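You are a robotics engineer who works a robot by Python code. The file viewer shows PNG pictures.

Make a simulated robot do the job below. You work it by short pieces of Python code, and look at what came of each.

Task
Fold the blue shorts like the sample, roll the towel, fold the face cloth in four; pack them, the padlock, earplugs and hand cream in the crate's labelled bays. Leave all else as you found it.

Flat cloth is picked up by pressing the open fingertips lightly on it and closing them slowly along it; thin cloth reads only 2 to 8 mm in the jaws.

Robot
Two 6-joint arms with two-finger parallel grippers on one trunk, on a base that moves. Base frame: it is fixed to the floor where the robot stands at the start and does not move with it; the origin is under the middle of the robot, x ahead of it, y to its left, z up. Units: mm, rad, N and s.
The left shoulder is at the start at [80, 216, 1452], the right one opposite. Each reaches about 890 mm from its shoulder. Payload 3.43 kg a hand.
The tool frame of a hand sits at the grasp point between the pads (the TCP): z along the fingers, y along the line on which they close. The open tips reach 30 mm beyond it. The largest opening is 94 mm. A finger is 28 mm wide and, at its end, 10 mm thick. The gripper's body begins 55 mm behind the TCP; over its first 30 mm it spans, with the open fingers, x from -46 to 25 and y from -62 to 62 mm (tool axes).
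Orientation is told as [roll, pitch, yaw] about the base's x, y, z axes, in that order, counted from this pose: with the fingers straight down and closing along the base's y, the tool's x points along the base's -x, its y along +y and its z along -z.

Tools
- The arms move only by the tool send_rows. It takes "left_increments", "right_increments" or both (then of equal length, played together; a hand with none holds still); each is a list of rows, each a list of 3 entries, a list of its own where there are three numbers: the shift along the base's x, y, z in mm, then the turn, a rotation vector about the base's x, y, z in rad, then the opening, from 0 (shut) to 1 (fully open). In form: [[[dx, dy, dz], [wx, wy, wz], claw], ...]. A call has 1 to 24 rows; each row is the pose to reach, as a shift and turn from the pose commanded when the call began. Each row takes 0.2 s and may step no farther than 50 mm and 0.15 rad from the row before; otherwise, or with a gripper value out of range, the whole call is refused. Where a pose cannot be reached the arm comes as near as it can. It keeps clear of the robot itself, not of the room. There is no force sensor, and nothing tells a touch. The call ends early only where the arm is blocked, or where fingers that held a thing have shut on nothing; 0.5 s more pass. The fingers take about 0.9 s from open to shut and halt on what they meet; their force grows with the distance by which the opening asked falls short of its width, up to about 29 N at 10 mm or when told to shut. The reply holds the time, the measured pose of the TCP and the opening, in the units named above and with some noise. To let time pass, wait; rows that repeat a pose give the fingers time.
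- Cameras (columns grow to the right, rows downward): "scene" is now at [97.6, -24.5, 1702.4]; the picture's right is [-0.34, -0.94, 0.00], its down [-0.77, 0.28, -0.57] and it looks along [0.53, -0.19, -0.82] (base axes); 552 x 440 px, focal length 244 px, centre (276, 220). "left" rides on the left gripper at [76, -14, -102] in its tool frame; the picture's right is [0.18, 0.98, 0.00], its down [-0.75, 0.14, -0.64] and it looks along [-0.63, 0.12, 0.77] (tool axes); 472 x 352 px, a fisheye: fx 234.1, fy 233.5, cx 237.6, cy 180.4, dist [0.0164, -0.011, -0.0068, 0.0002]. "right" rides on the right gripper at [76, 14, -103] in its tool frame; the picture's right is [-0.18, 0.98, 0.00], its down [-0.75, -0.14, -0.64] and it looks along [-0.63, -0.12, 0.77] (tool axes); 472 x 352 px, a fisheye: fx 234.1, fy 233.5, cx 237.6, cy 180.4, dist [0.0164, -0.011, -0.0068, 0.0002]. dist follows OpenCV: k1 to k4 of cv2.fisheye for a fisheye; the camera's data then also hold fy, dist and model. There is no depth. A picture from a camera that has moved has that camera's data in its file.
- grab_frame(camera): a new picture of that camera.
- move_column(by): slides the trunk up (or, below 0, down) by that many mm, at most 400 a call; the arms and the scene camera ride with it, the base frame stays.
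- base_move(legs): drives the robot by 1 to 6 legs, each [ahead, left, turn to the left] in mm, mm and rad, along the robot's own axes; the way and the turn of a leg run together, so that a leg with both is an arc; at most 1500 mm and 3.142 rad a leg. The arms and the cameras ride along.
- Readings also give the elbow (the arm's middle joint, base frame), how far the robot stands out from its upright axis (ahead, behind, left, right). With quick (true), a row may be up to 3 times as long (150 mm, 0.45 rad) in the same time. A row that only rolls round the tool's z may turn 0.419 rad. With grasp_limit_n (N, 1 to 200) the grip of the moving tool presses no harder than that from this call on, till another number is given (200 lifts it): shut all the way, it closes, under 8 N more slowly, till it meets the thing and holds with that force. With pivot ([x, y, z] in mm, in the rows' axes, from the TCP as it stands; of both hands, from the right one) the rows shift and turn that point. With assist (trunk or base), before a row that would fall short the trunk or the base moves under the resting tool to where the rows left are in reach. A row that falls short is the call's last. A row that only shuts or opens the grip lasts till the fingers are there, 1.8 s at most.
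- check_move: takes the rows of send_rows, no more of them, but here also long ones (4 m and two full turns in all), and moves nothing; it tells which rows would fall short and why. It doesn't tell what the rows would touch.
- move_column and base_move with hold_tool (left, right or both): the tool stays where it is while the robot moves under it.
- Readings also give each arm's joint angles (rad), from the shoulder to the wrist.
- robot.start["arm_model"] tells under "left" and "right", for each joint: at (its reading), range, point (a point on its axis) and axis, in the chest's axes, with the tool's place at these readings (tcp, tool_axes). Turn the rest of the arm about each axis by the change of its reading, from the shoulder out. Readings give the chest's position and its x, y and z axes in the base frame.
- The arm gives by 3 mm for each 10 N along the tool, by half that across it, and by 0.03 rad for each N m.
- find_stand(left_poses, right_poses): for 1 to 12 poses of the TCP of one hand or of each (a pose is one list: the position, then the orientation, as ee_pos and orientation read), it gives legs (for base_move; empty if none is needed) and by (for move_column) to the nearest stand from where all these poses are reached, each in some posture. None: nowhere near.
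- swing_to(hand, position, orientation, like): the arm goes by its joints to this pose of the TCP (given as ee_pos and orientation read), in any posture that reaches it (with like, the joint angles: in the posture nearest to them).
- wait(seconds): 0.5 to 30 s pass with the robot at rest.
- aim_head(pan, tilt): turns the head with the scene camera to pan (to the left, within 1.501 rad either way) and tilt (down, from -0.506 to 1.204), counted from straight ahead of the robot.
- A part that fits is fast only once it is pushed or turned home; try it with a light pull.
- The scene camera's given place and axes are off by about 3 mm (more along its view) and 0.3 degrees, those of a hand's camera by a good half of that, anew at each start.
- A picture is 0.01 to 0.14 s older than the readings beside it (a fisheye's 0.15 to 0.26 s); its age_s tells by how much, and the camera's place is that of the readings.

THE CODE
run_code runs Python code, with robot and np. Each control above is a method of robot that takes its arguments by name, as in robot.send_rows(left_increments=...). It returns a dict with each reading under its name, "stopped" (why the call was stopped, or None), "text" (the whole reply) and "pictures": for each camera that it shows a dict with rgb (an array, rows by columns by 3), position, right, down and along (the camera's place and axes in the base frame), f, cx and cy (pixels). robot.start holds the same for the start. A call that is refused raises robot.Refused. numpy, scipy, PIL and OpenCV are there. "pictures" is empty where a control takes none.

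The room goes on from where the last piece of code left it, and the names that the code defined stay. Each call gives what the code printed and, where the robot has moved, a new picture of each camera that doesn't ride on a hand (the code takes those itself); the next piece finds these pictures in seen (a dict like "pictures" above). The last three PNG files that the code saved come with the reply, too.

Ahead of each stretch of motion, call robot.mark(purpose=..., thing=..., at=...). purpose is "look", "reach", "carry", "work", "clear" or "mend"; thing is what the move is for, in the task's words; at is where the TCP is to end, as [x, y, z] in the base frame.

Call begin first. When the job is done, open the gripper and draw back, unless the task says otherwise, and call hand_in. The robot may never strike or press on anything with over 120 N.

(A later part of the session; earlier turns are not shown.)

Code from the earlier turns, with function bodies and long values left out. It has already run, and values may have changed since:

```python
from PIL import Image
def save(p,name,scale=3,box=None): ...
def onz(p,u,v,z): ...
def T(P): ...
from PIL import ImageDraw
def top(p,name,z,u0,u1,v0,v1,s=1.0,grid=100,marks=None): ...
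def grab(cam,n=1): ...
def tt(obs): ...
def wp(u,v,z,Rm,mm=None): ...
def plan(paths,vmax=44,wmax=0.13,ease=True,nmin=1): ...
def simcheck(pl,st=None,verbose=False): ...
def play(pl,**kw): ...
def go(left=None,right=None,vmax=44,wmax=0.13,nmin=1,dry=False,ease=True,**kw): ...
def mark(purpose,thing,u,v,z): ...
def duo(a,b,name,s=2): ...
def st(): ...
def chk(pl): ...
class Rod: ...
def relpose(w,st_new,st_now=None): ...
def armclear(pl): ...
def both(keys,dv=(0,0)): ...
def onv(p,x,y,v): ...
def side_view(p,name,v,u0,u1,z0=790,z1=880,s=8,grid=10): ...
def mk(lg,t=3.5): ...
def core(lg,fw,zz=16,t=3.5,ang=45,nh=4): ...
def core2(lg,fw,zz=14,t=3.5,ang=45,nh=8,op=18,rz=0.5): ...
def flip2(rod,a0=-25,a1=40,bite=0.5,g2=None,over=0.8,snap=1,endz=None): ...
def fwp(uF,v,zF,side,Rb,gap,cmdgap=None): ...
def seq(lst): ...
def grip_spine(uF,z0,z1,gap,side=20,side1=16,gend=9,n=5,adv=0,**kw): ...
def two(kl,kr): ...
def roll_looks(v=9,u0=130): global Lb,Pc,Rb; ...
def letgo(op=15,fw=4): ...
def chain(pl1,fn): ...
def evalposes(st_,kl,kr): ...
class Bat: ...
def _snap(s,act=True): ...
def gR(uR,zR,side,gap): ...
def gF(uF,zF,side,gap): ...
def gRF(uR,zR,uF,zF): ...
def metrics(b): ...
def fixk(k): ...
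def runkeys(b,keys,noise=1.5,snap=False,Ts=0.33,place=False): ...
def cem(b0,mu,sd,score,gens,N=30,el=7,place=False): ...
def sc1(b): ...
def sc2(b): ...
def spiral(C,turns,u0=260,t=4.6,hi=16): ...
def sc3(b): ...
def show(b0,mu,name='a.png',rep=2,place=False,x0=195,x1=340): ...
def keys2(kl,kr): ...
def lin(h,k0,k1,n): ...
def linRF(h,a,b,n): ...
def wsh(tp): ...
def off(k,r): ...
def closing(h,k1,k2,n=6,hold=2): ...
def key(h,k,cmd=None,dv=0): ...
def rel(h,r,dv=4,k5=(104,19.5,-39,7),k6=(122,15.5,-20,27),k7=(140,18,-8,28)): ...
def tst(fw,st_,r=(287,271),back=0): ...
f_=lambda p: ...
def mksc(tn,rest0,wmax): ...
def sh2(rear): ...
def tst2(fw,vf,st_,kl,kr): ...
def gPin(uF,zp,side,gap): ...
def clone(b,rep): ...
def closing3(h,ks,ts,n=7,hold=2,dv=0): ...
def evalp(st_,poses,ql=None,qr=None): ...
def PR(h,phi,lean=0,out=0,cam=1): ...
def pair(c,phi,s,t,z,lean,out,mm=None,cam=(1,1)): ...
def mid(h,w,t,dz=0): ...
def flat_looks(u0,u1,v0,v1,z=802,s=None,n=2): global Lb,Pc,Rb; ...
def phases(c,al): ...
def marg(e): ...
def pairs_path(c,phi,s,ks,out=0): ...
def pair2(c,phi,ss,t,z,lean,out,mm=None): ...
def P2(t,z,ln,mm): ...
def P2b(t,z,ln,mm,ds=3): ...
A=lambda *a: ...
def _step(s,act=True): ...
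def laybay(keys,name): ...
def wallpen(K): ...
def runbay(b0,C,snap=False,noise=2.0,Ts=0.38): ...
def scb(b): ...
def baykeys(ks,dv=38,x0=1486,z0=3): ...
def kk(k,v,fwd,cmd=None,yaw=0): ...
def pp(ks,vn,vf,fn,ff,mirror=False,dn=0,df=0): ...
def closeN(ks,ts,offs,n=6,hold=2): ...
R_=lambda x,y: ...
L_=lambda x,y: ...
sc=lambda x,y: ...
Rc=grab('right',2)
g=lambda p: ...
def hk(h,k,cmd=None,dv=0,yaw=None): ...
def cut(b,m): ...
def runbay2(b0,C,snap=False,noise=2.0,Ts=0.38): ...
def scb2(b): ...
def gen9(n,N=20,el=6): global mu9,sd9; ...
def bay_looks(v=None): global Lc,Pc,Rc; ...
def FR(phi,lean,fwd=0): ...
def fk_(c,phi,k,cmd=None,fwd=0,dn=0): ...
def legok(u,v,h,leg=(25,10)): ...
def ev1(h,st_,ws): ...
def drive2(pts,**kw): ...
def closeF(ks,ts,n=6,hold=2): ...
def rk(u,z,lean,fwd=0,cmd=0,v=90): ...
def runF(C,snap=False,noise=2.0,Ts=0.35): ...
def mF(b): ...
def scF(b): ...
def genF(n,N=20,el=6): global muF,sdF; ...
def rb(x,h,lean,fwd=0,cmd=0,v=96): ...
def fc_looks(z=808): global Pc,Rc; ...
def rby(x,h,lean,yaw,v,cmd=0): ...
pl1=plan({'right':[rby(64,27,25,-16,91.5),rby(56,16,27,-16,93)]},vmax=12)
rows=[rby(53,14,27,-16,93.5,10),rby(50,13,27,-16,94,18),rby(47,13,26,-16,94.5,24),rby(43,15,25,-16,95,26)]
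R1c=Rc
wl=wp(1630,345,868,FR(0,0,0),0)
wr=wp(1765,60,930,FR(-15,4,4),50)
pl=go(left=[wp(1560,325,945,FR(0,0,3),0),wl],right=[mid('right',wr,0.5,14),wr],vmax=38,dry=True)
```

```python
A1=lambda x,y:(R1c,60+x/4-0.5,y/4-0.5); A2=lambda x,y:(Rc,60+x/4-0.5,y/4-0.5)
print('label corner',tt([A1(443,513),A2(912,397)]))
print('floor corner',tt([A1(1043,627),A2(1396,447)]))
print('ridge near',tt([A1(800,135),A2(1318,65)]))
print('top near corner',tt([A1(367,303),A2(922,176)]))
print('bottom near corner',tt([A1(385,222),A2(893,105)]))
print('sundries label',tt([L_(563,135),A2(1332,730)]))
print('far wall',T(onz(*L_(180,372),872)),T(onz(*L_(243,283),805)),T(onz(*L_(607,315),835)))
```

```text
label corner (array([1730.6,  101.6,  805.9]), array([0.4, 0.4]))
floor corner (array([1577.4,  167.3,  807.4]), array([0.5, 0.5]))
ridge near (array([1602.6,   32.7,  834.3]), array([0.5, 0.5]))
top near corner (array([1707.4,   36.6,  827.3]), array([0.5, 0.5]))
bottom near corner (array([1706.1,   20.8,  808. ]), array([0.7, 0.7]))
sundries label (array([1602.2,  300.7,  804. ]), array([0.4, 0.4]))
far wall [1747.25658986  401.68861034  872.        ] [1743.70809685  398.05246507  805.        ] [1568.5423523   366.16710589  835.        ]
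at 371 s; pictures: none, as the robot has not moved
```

```python
R0_=FR(0,0,0)
pl1=plan({'left':[wp(1629,354,830,R0_,0),wp(1629,355,808.8,R0_,0)]},vmax=20)
pl={'left':pl1['left']+[wp(1629,355,808.8,R0_,54)]}
simcheck(pl)
stE=(300,-232,-0.45,1462)
if chk(pl):
    play(pl); print(grab('left')['rgb'].shape); Lc=grab('left',2)
    mark('clear','padlock',1265,229,965)
    wL=relpose(wp(60,249,932,FR(0,0,0),78),stE)
    pl=go(left=[wp(1629,354,850,R0_,54),wp(1600,340,915,R0_,58),wp(1450,290,940,R0_,70),wL],dry=True); armclear(pl)
    if chk(pl): play(pl)
    st(); Pc=grab('scene',4); save(Pc,'b.png',9,(170,160,330,310)); save(Lc,'a.png',2)
```

```text
left rows 6 ik err [0, 0, 0, 0, 0, 0] min elbow z 1168 max dq 0.13 end q [-0.1   0.67  0.    0.51 -0.   -1.18  0.58]
every row is in reach
left tip [1630.7  354.7  809.4] cmd [1629.   355.   808.8] w 54.5 t 372.8
(352, 472, 3)
left rows 12 ik err [0, 0, 0, 0, 0, 0, 0, 0, 0, 0, 0, 0] min elbow z 1098 max dq 0.27 end q [ 0.7  -0.07  0.    1.97 -0.   -1.9  -0.25]
clear [174, 170, 170, 178, 195, 221, 251, 281, 303, 309, 310, 309]
every row is in reach
left tip [1268.3  229.1  932.2] cmd [1267.4  228.9  932.1] w 77.2 t 376.4
left low [1268.3  229.1  932.2] cmd [1267.4  228.9  932.1] w 77.2 q [0.689, -0.066, 0.0, 1.97, 0.002, -1.902, -0.243]
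right low [1763.7   47.1  928.6] cmd [1761.7   47.5  929.1] w 49.5 q [-0.396, -0.03, 0.0, 1.92, -0.086, -1.836, 0.148]
at 376 s; pictures: scene, b.png, a.png
```

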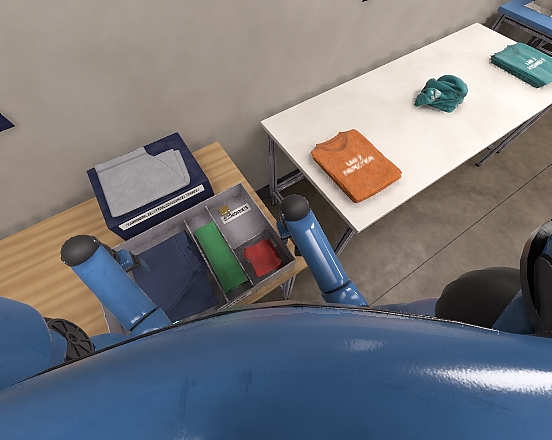

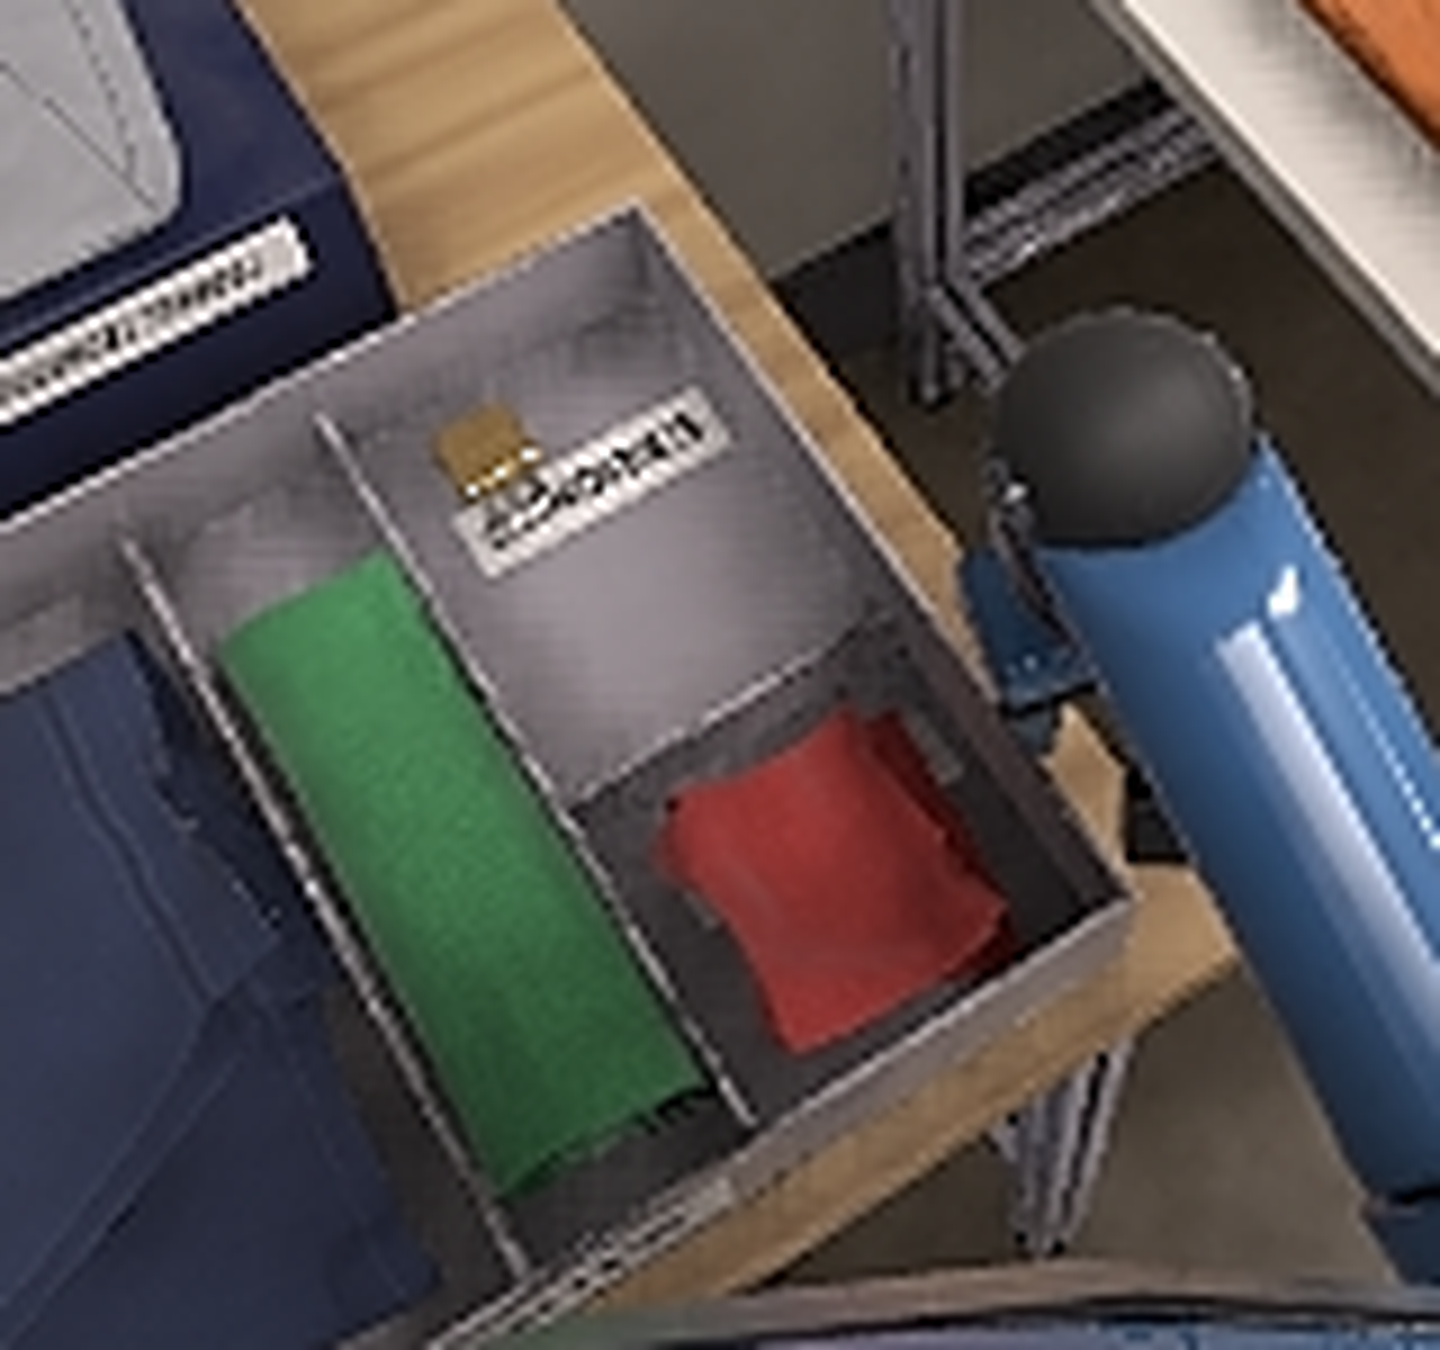

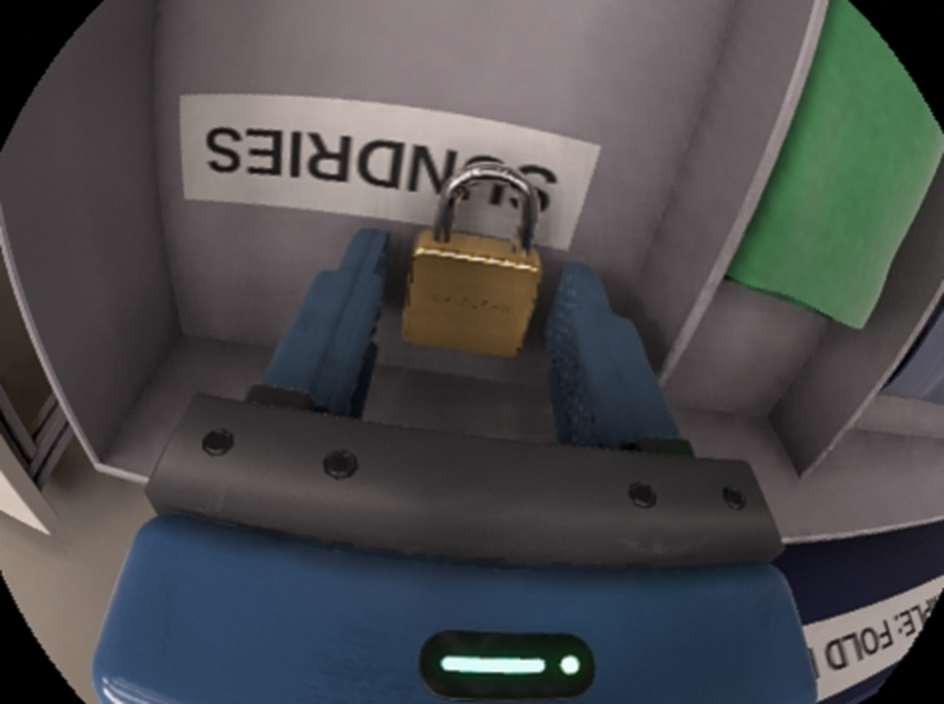

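```python
mark('work','face cloth',1606,98,841)
RQ=FR(-92,0,0)
pl=go(right=[wp(1680,80,912,FR(-58,2,2),50),wp(1617,97,868,RQ,52),wp(1612,98,838,RQ,52),wp(1607,98,811,RQ,52)],vmax=30,wmax=0.14,dry=True); armclear(pl)
if chk(pl):
    play(pl); st(); fc_looks()
```

```text
right rows 16 ik err [0, 0, 0, 0, 0, 0, 0, 0, 0, 0, 0, 0, 0, 0, 0, 0] min elbow z 1099 max dq 0.17 end q [-0.76  0.15  0.    1.34  0.   -1.49  1.88]
clear [304, 297, 282, 268, 255, 245, 234, 223, 213, 205, 200, 198, 198, 204, 212, 215]
every row is in reach
right tip [1609.    97.4  811.2] cmd [1607.   98.  811.] w 48.5 t 380.2
left low [1268.3  229.   932.1] cmd [1267.4  228.9  932.1] w 77.2 q [0.689, -0.066, 0.0, 1.97, 0.002, -1.902, -0.243]
right low [1609.    97.4  811.2] cmd [1607.   98.  811.] w 48.5 q [-0.759, 0.141, 0.0, 1.349, -0.005, -1.489, 1.881]
at 380 s; pictures: scene, a.png, b.png
```

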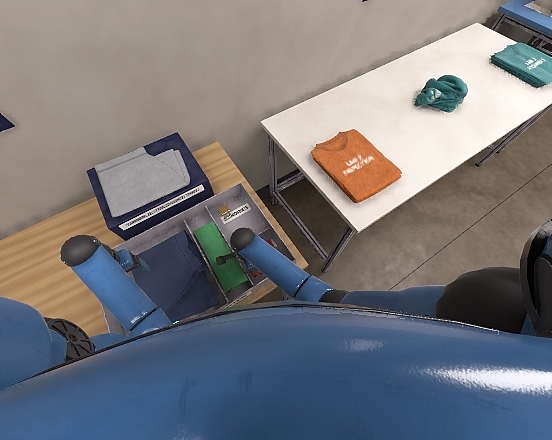

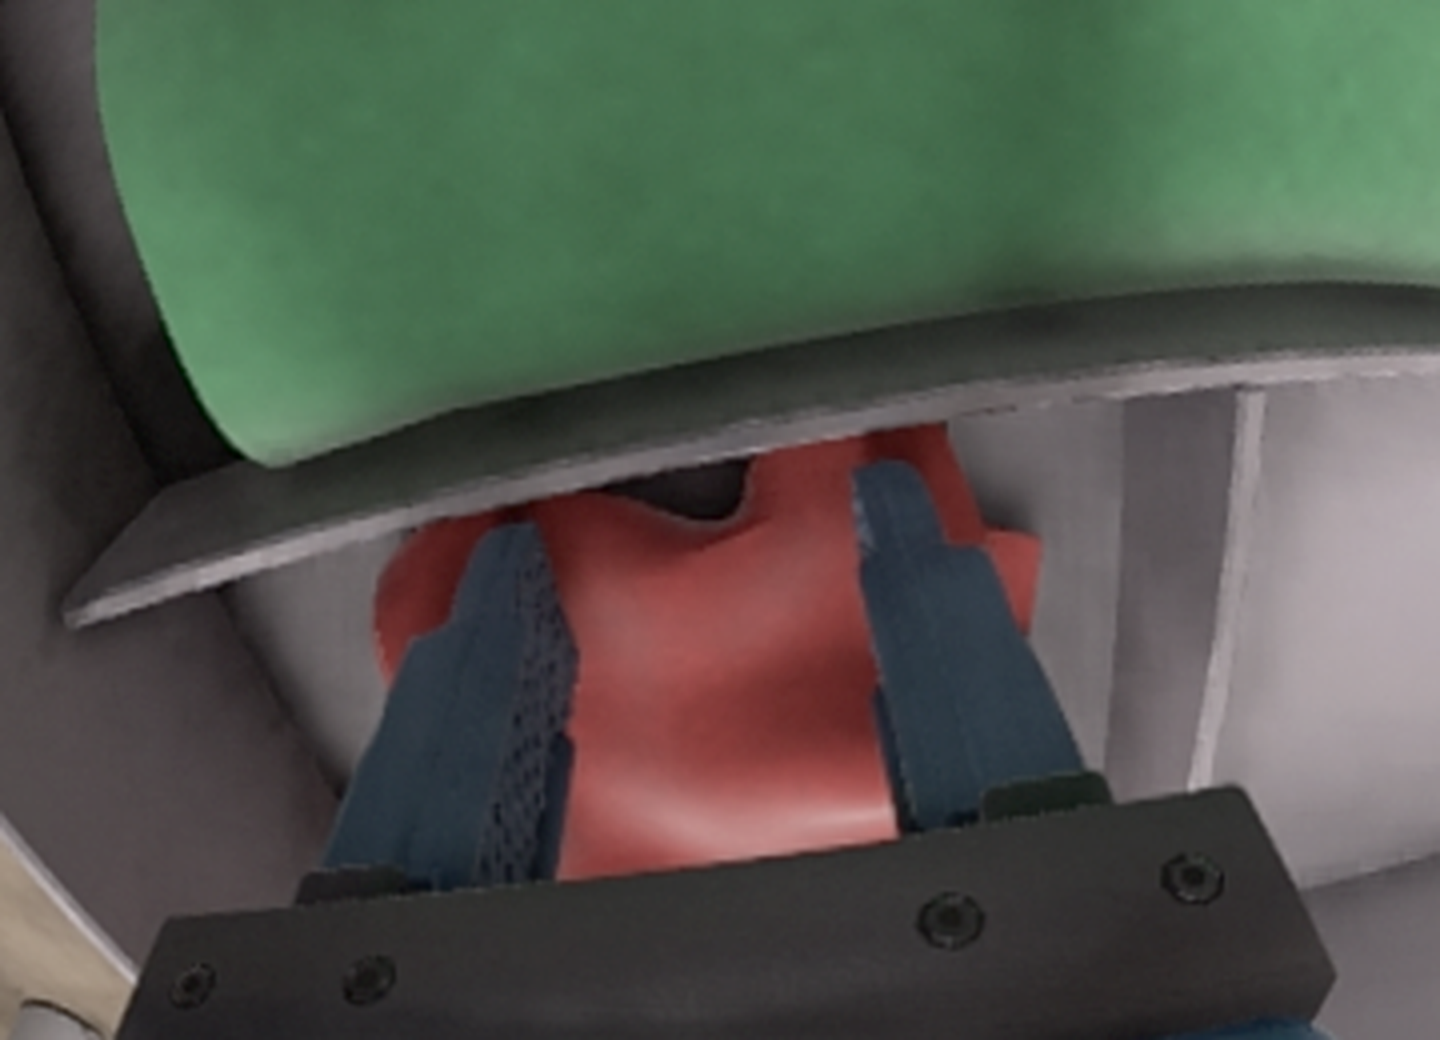

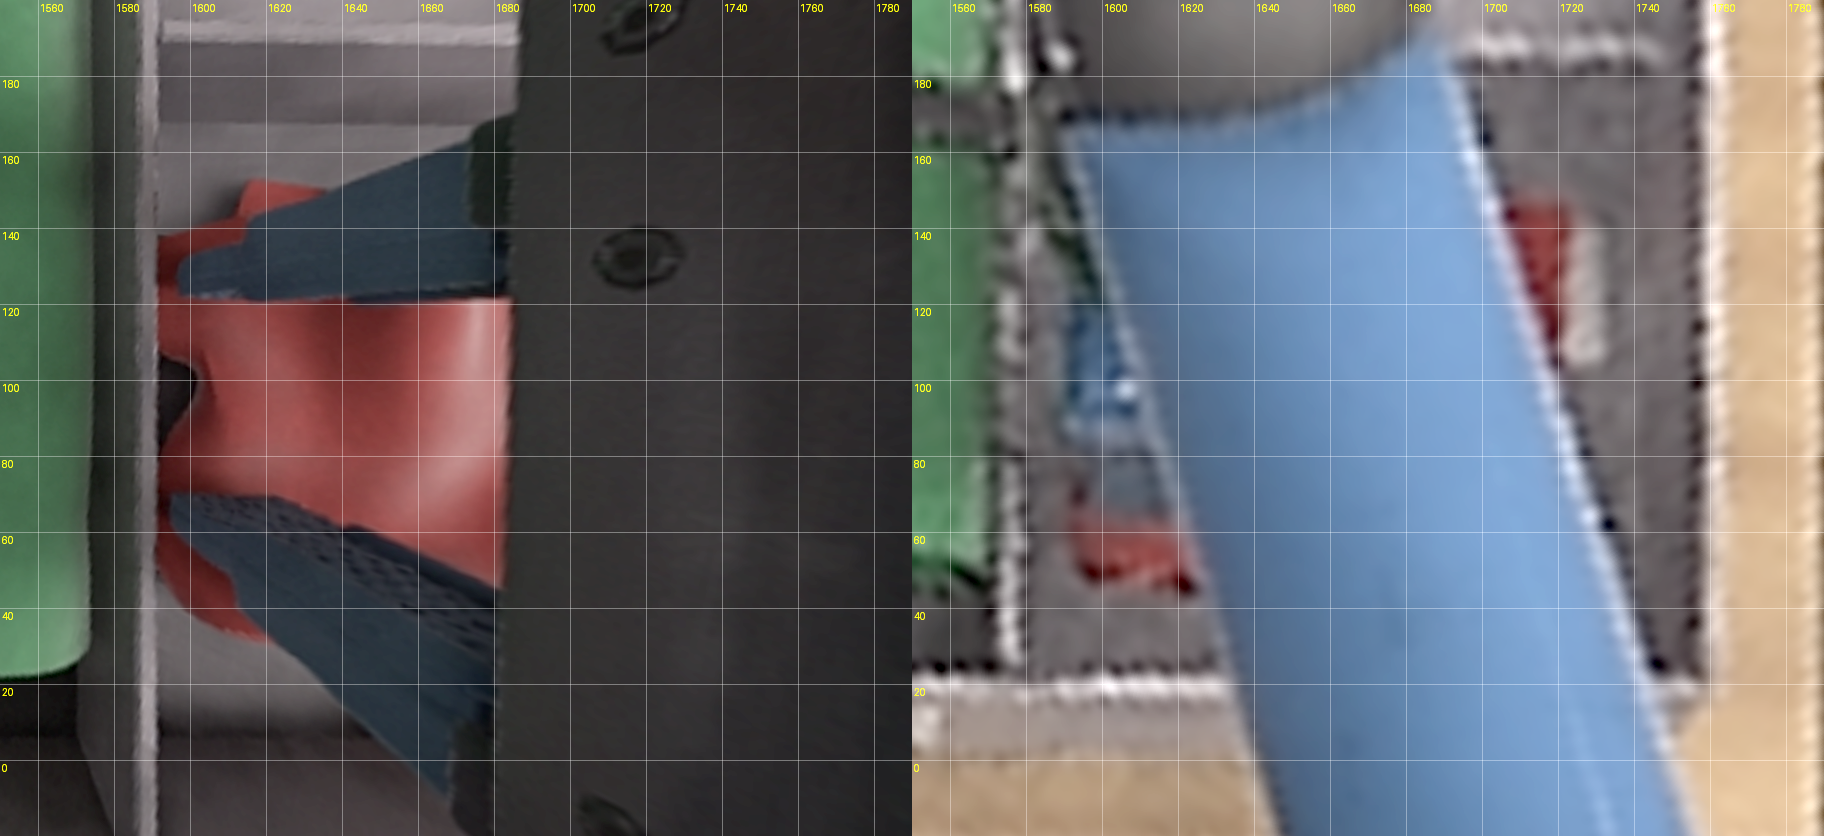

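```python
mark('clear','face cloth',1765,60,960)
pl=go(right=[wp(1608,98,845,RQ,52),wp(1630,92,890,FR(-75,0,0),56),wp(1765,60,930,FR(-15,3,3),64)],vmax=34,wmax=0.14,dry=True); armclear(pl)
if chk(pl):
    play({'right':pl['right']}); st(); fc_looks()
```

```text
right rows 15 ik err [0, 0, 0, 0, 0, 0, 0, 0, 0, 0, 0, 0, 0, 0, 0] min elbow z 1099 max dq 0.16 end q [-0.39 -0.02  0.    1.91 -0.06 -1.85  0.15]
clear [208, 198, 192, 191, 196, 203, 212, 223, 235, 247, 261, 278, 297, 306, 309]
every row is in reach
right tip [1767.    59.9  929.4] cmd [1765.   60.  930.] w 64.7 t 383.8
left low [1268.2  229.1  932.1] cmd [1267.4  228.9  932.1] w 77.2 q [0.689, -0.066, 0.0, 1.97, 0.002, -1.902, -0.243]
right low [1763.7   47.3  928.7] cmd [1761.7   47.5  929.3] w 64.7 q [-0.38, -0.021, 0.0, 1.913, -0.061, -1.848, 0.141]
at 384 s; pictures: scene, a.png, b.png
```

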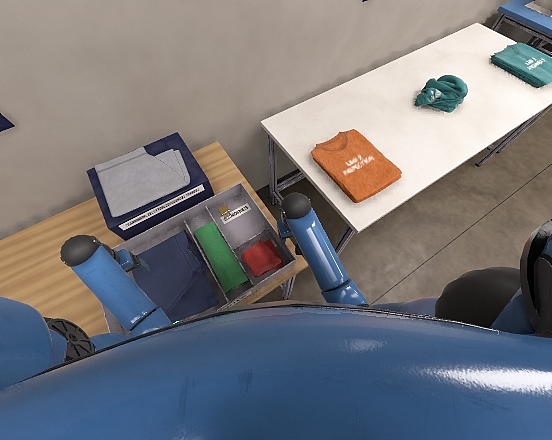

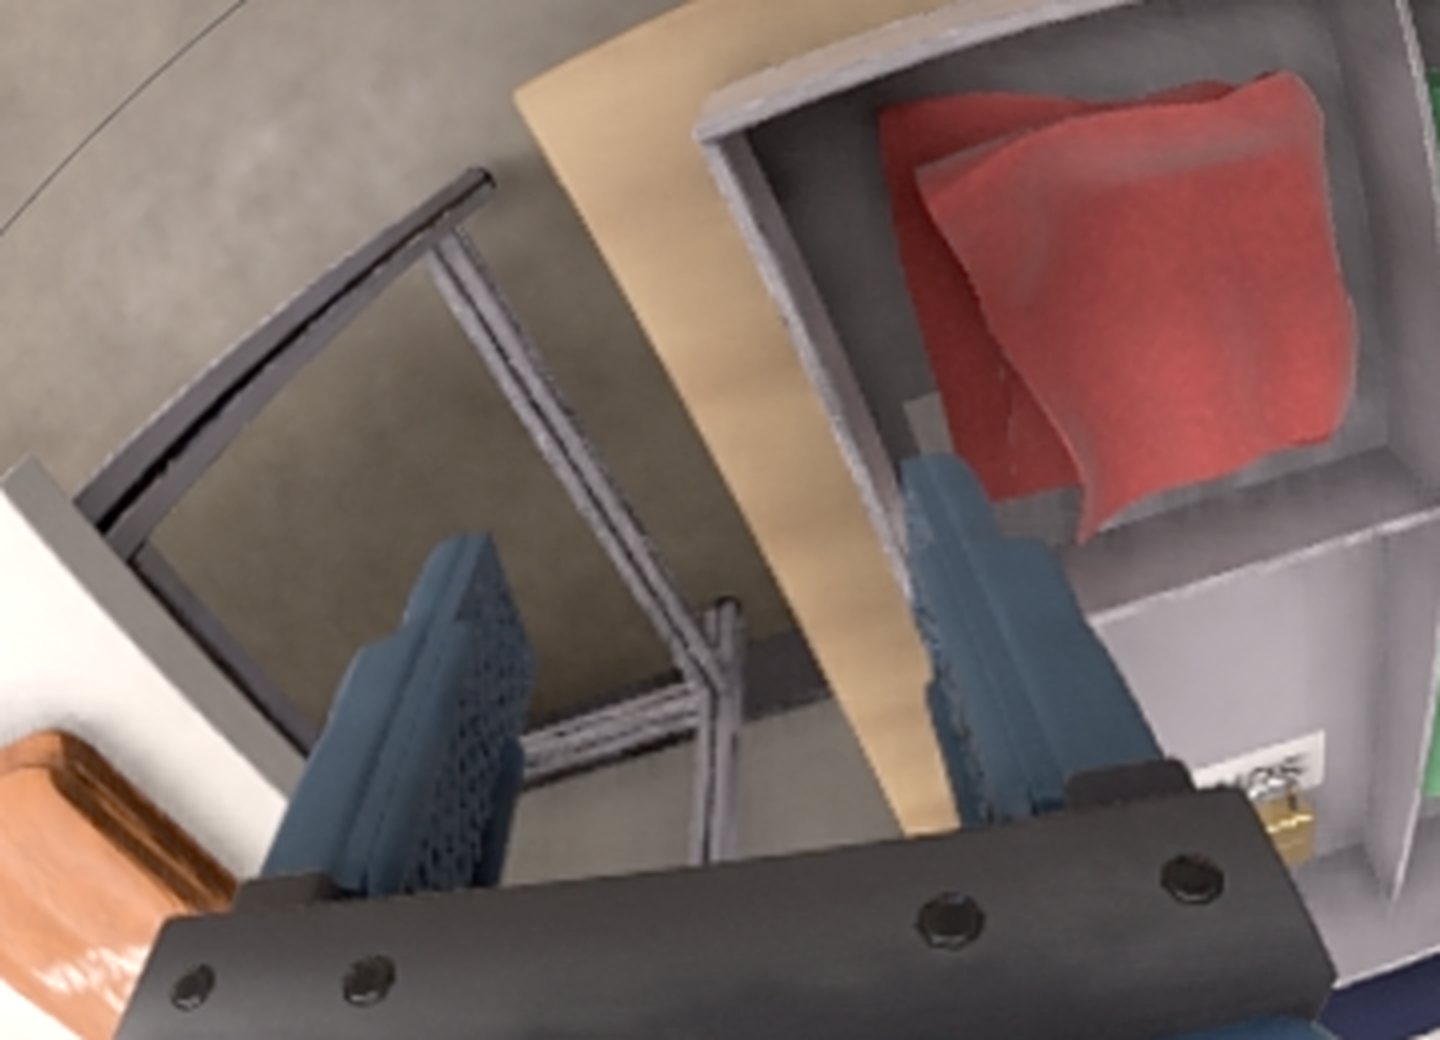

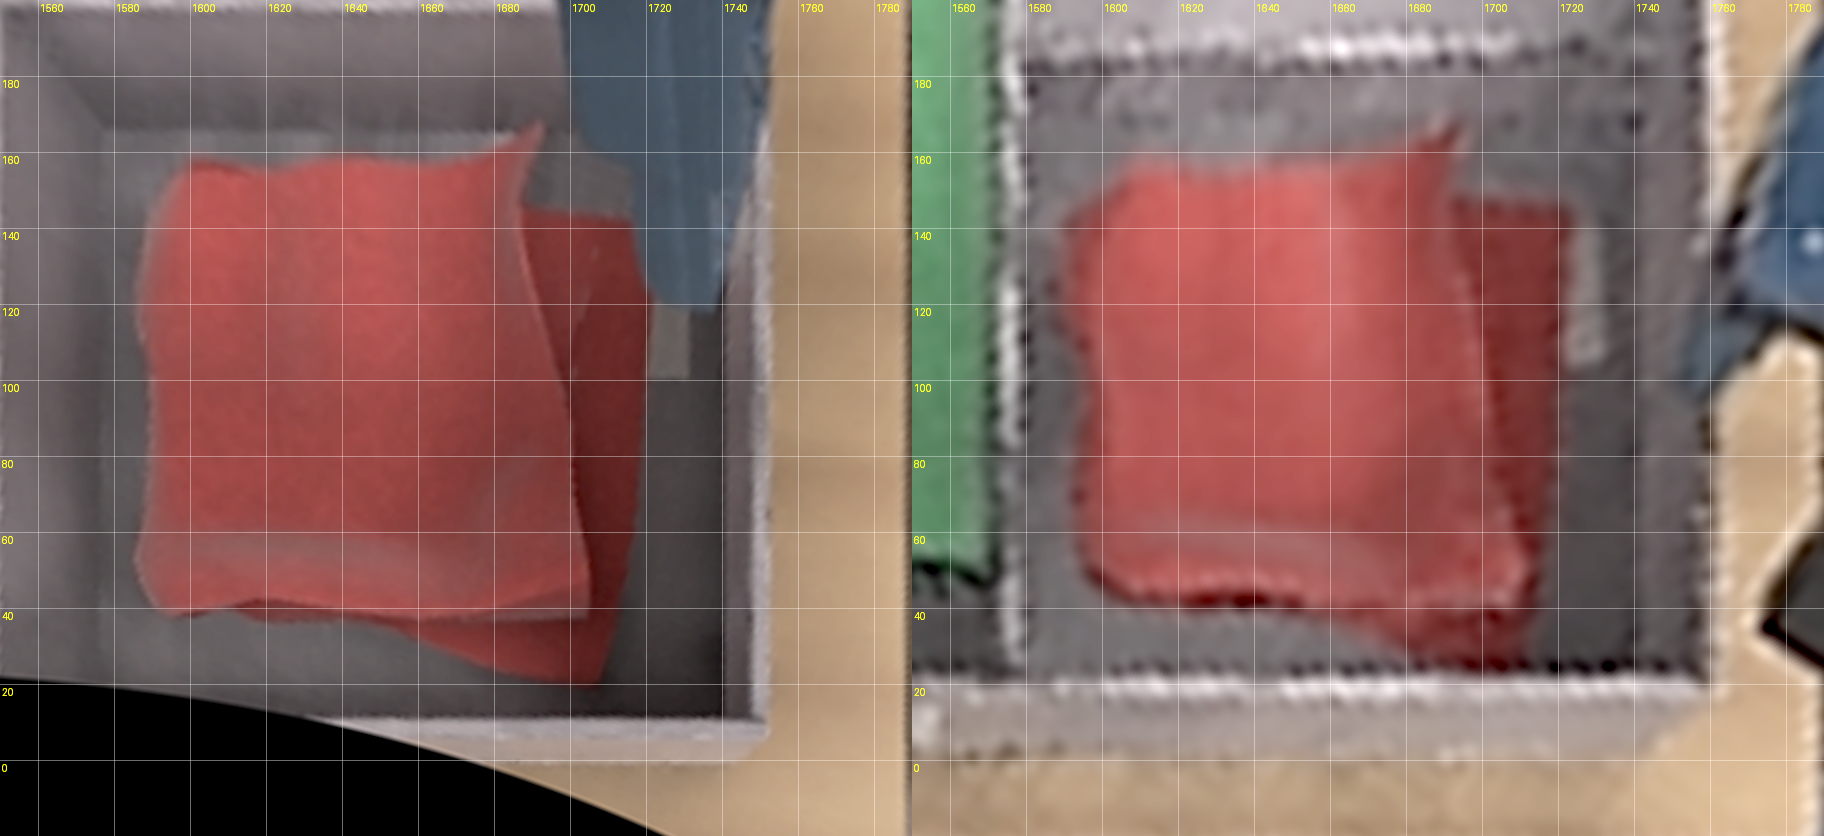

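```python
Rz=grab('right',12); Pz=grab('scene',12)
def enh2(im,lo=25,hi=150):
    g=im[...,0].astype(float); return np.clip(255*(g-lo)/(hi-lo),0,255).astype(np.uint8)
a=top(Rz,None,810,1570,1750,5,180,5.2,0); b_=top(Pz,None,810,1570,1750,5,180,5.2,0)
im=Image.fromarray(np.hstack([enh2(a,30,160),enh2(b_,40,190)])).convert('RGB'); d=ImageDraw.Draw(im)
for o in (0,a.shape[1]):
    for u in range(1580,1750,20): d.line([(o+(u-1570)*5.2,0),(o+(u-1570)*5.2,12)],fill=(255,255,0)); d.text((o+(u-1570)*5.2+2,12),str(u),fill=(255,255,0))
    for v in range(20,180,20): d.line([(o,(180-v)*5.2),(o+12,(180-v)*5.2)],fill=(255,255,0)); d.text((o+14,(180-v)*5.2-5),str(v),fill=(255,255,0))
im.save('a.png'); print(T(Rz['position']),T(Pz['position']))
```

```text
[1724.92349779  -14.95783365 1057.3       ] [1538.24932737 -180.67721725 1704.4       ]
at 384 s; pictures: a.png
```

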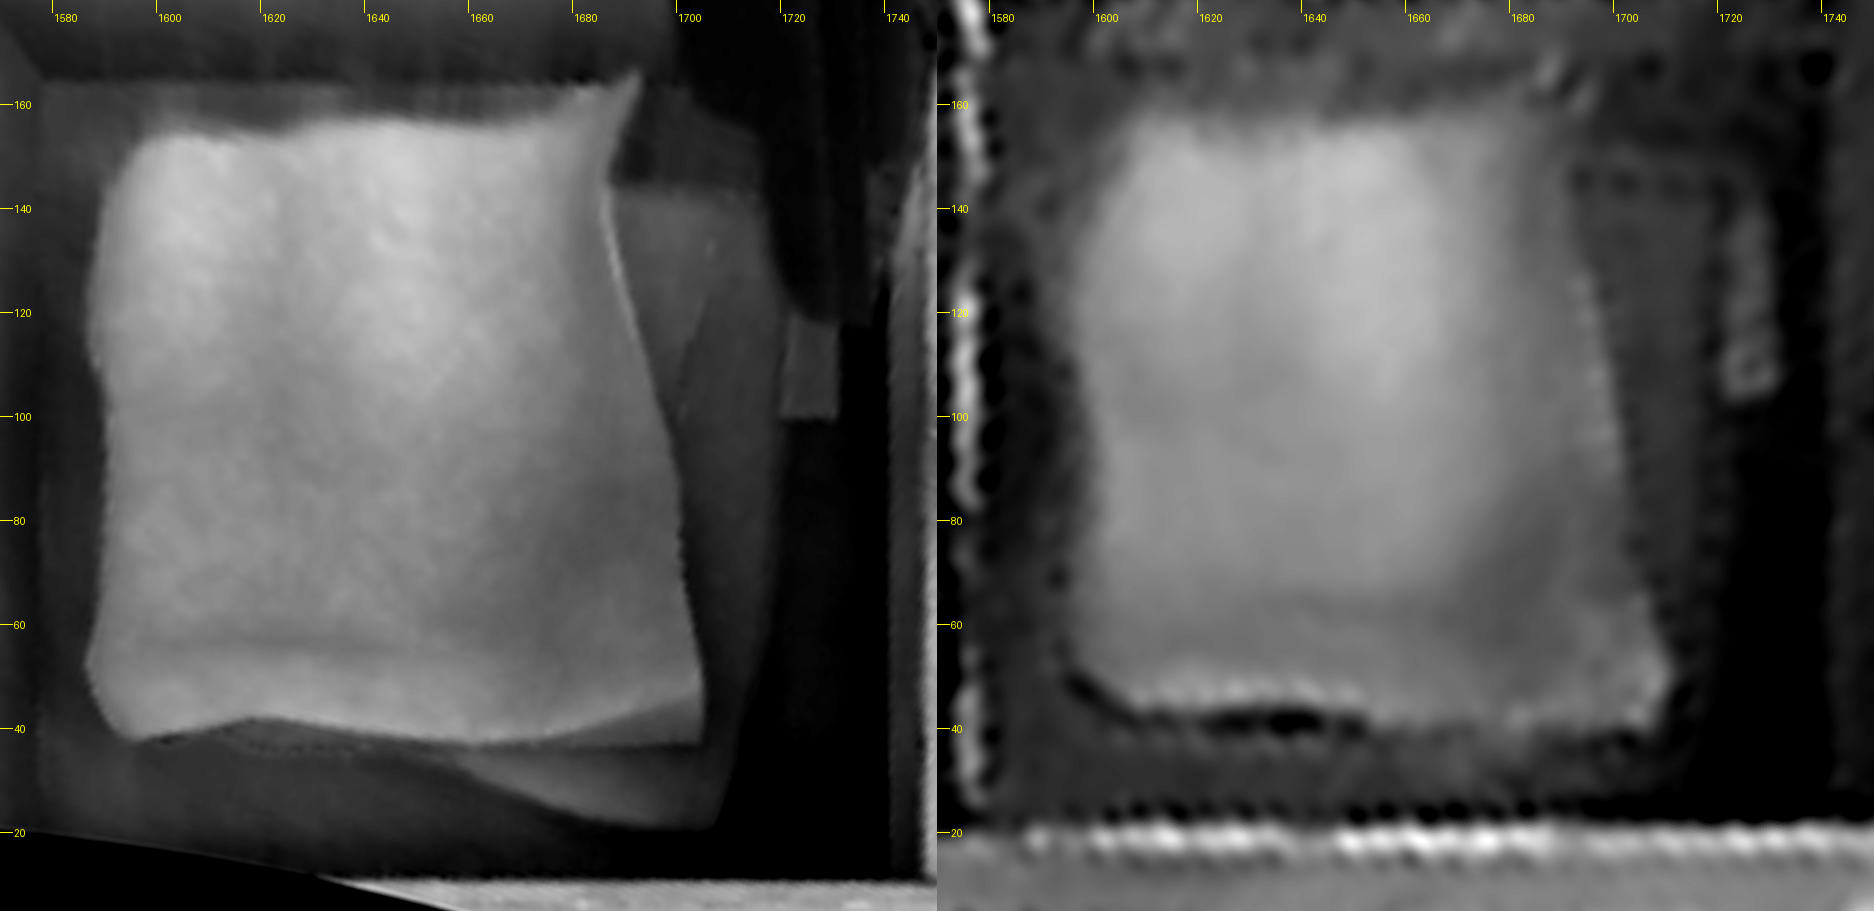

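```python
mark('mend','face cloth',1684,137,841)
R2c=Rz
RE=FR(8,0,0)
wr=wp(1685,137,848,RE,33)
pl=go(right=[mid('right',wr,0.6,22),wr],vmax=34,dry=True); armclear(pl)
if chk(pl):
    play(pl); st(); fc_looks(812)
```

```text
right rows 6 ik err [0, 0, 0, 0, 0, 0] min elbow z 1100 max dq 0.13 end q [-0.56  0.21  0.    1.38  0.   -1.59 -0.06]
clear [304, 295, 287, 281, 275, 273]
every row is in reach
right tip [1686.8  136.1  847.5] cmd [1685.  137.  848.] w 32.7 t 385.6
left low [1268.5  228.7  932.3] cmd [1267.4  228.9  932.1] w 77.2 q [0.689, -0.066, 0.0, 1.97, 0.002, -1.902, -0.243]
right low [1686.8  136.1  847.5] cmd [1685.  137.  848.] w 32.7 q [-0.555, 0.202, 0.0, 1.384, -0.002, -1.588, -0.068]
at 386 s; pictures: scene, a.png, b.png
```

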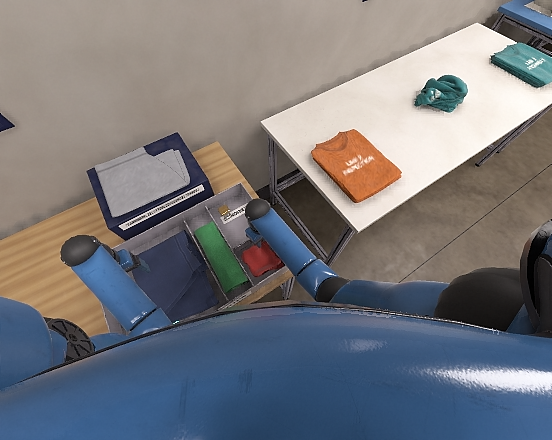

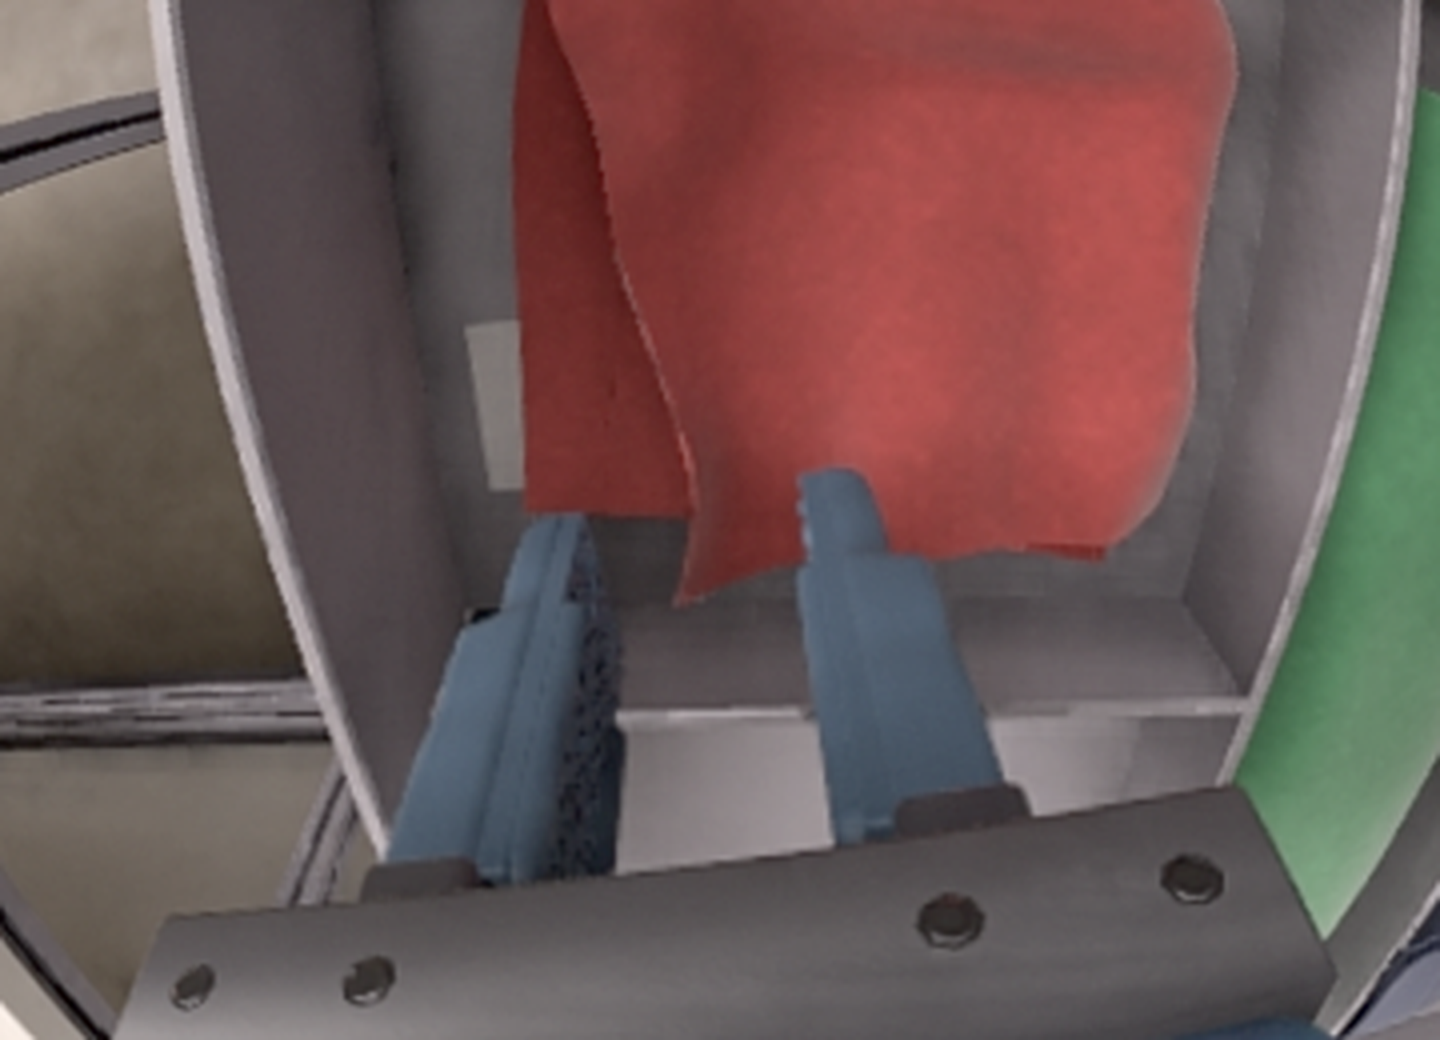

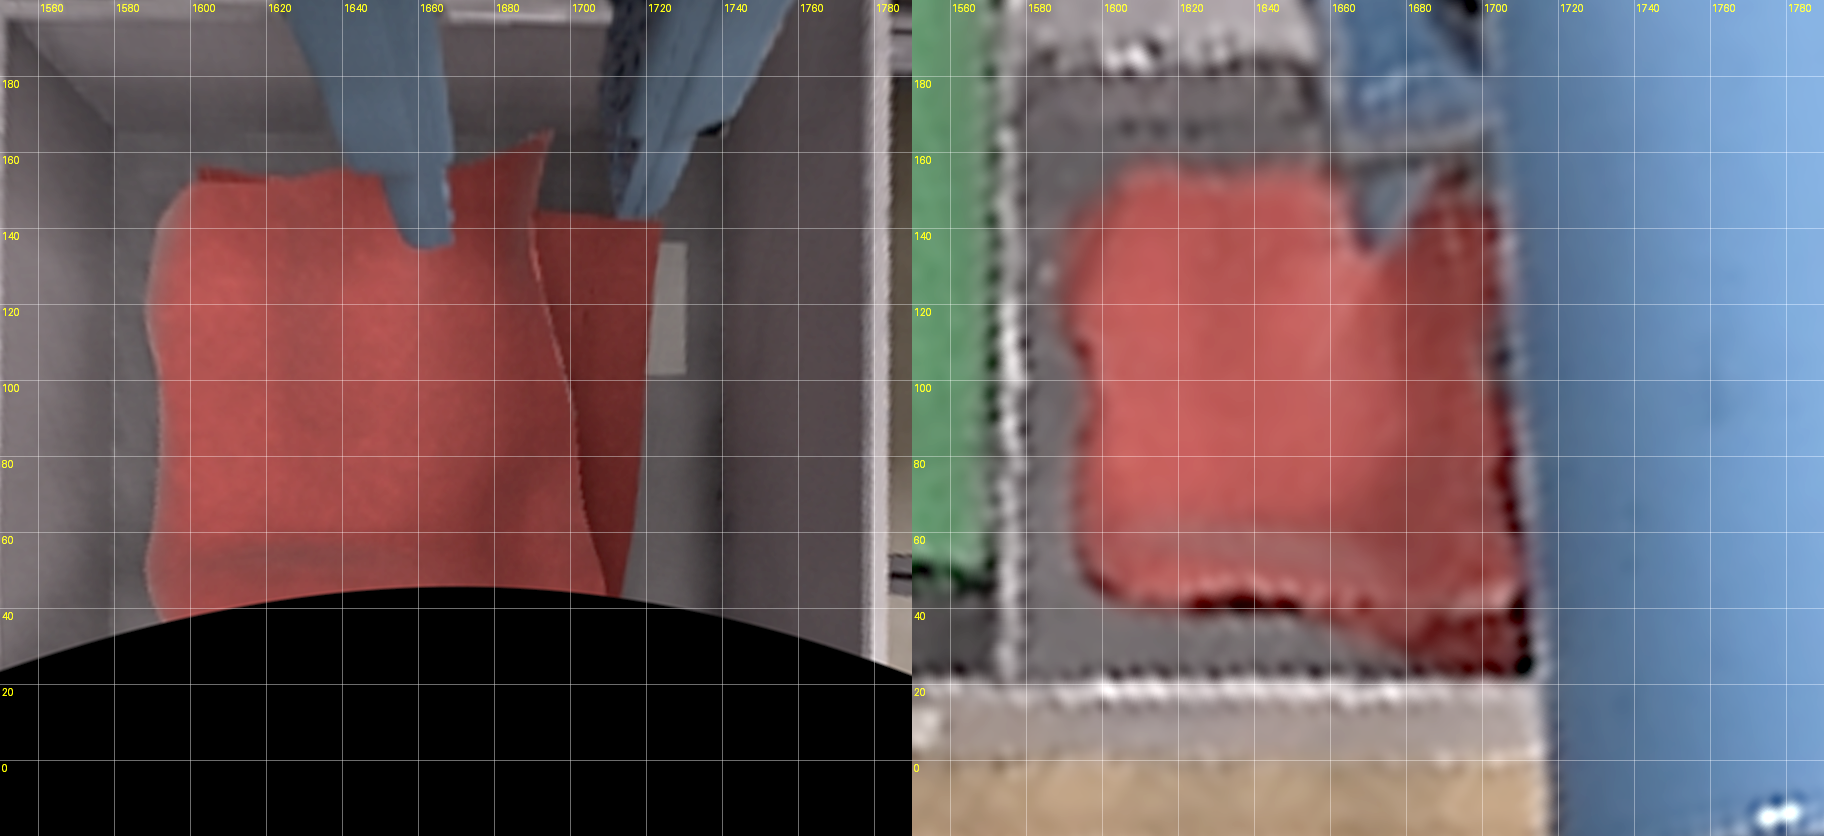

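```python
cF=(1683.5,137);phF=8
k1=np.array([0,12,0,33.]);k2=np.array([-14.5,12.5,0,3.])
pl1=plan({'right':[fk_(cF,phF,k1+[0,14,0,0]),fk_(cF,phF,k1)]},vmax=16)
pl=chain(pl1,lambda:closeF([k1,k2],[0,1],n=6,hold=2))
simcheck(pl)
if chk(pl):
    play(pl); st(); fc_looks(812)
```

```text
right rows 12 ik err [0, 0, 0, 0, 0, 0, 0, 0, 0, 0, 0, 0] min elbow z 1116 max dq 0.05 end q [-0.6   0.22  0.    1.24  0.   -1.47 -0.03]
every row is in reach
right tip [1671.   134.7  812.1] cmd [1669.1  135.   812.5] w 2.0 t 388.3
left low [1268.4  229.1  932.1] cmd [1267.4  228.9  932.1] w 77.2 q [0.689, -0.066, 0.0, 1.97, 0.002, -1.902, -0.243]
right low [1671.   134.7  812.1] cmd [1669.1  135.   812.5] w 2.0 q [-0.593, 0.22, 0.0, 1.25, -0.002, -1.471, -0.03]
at 388 s; pictures: scene, a.png, b.png
```

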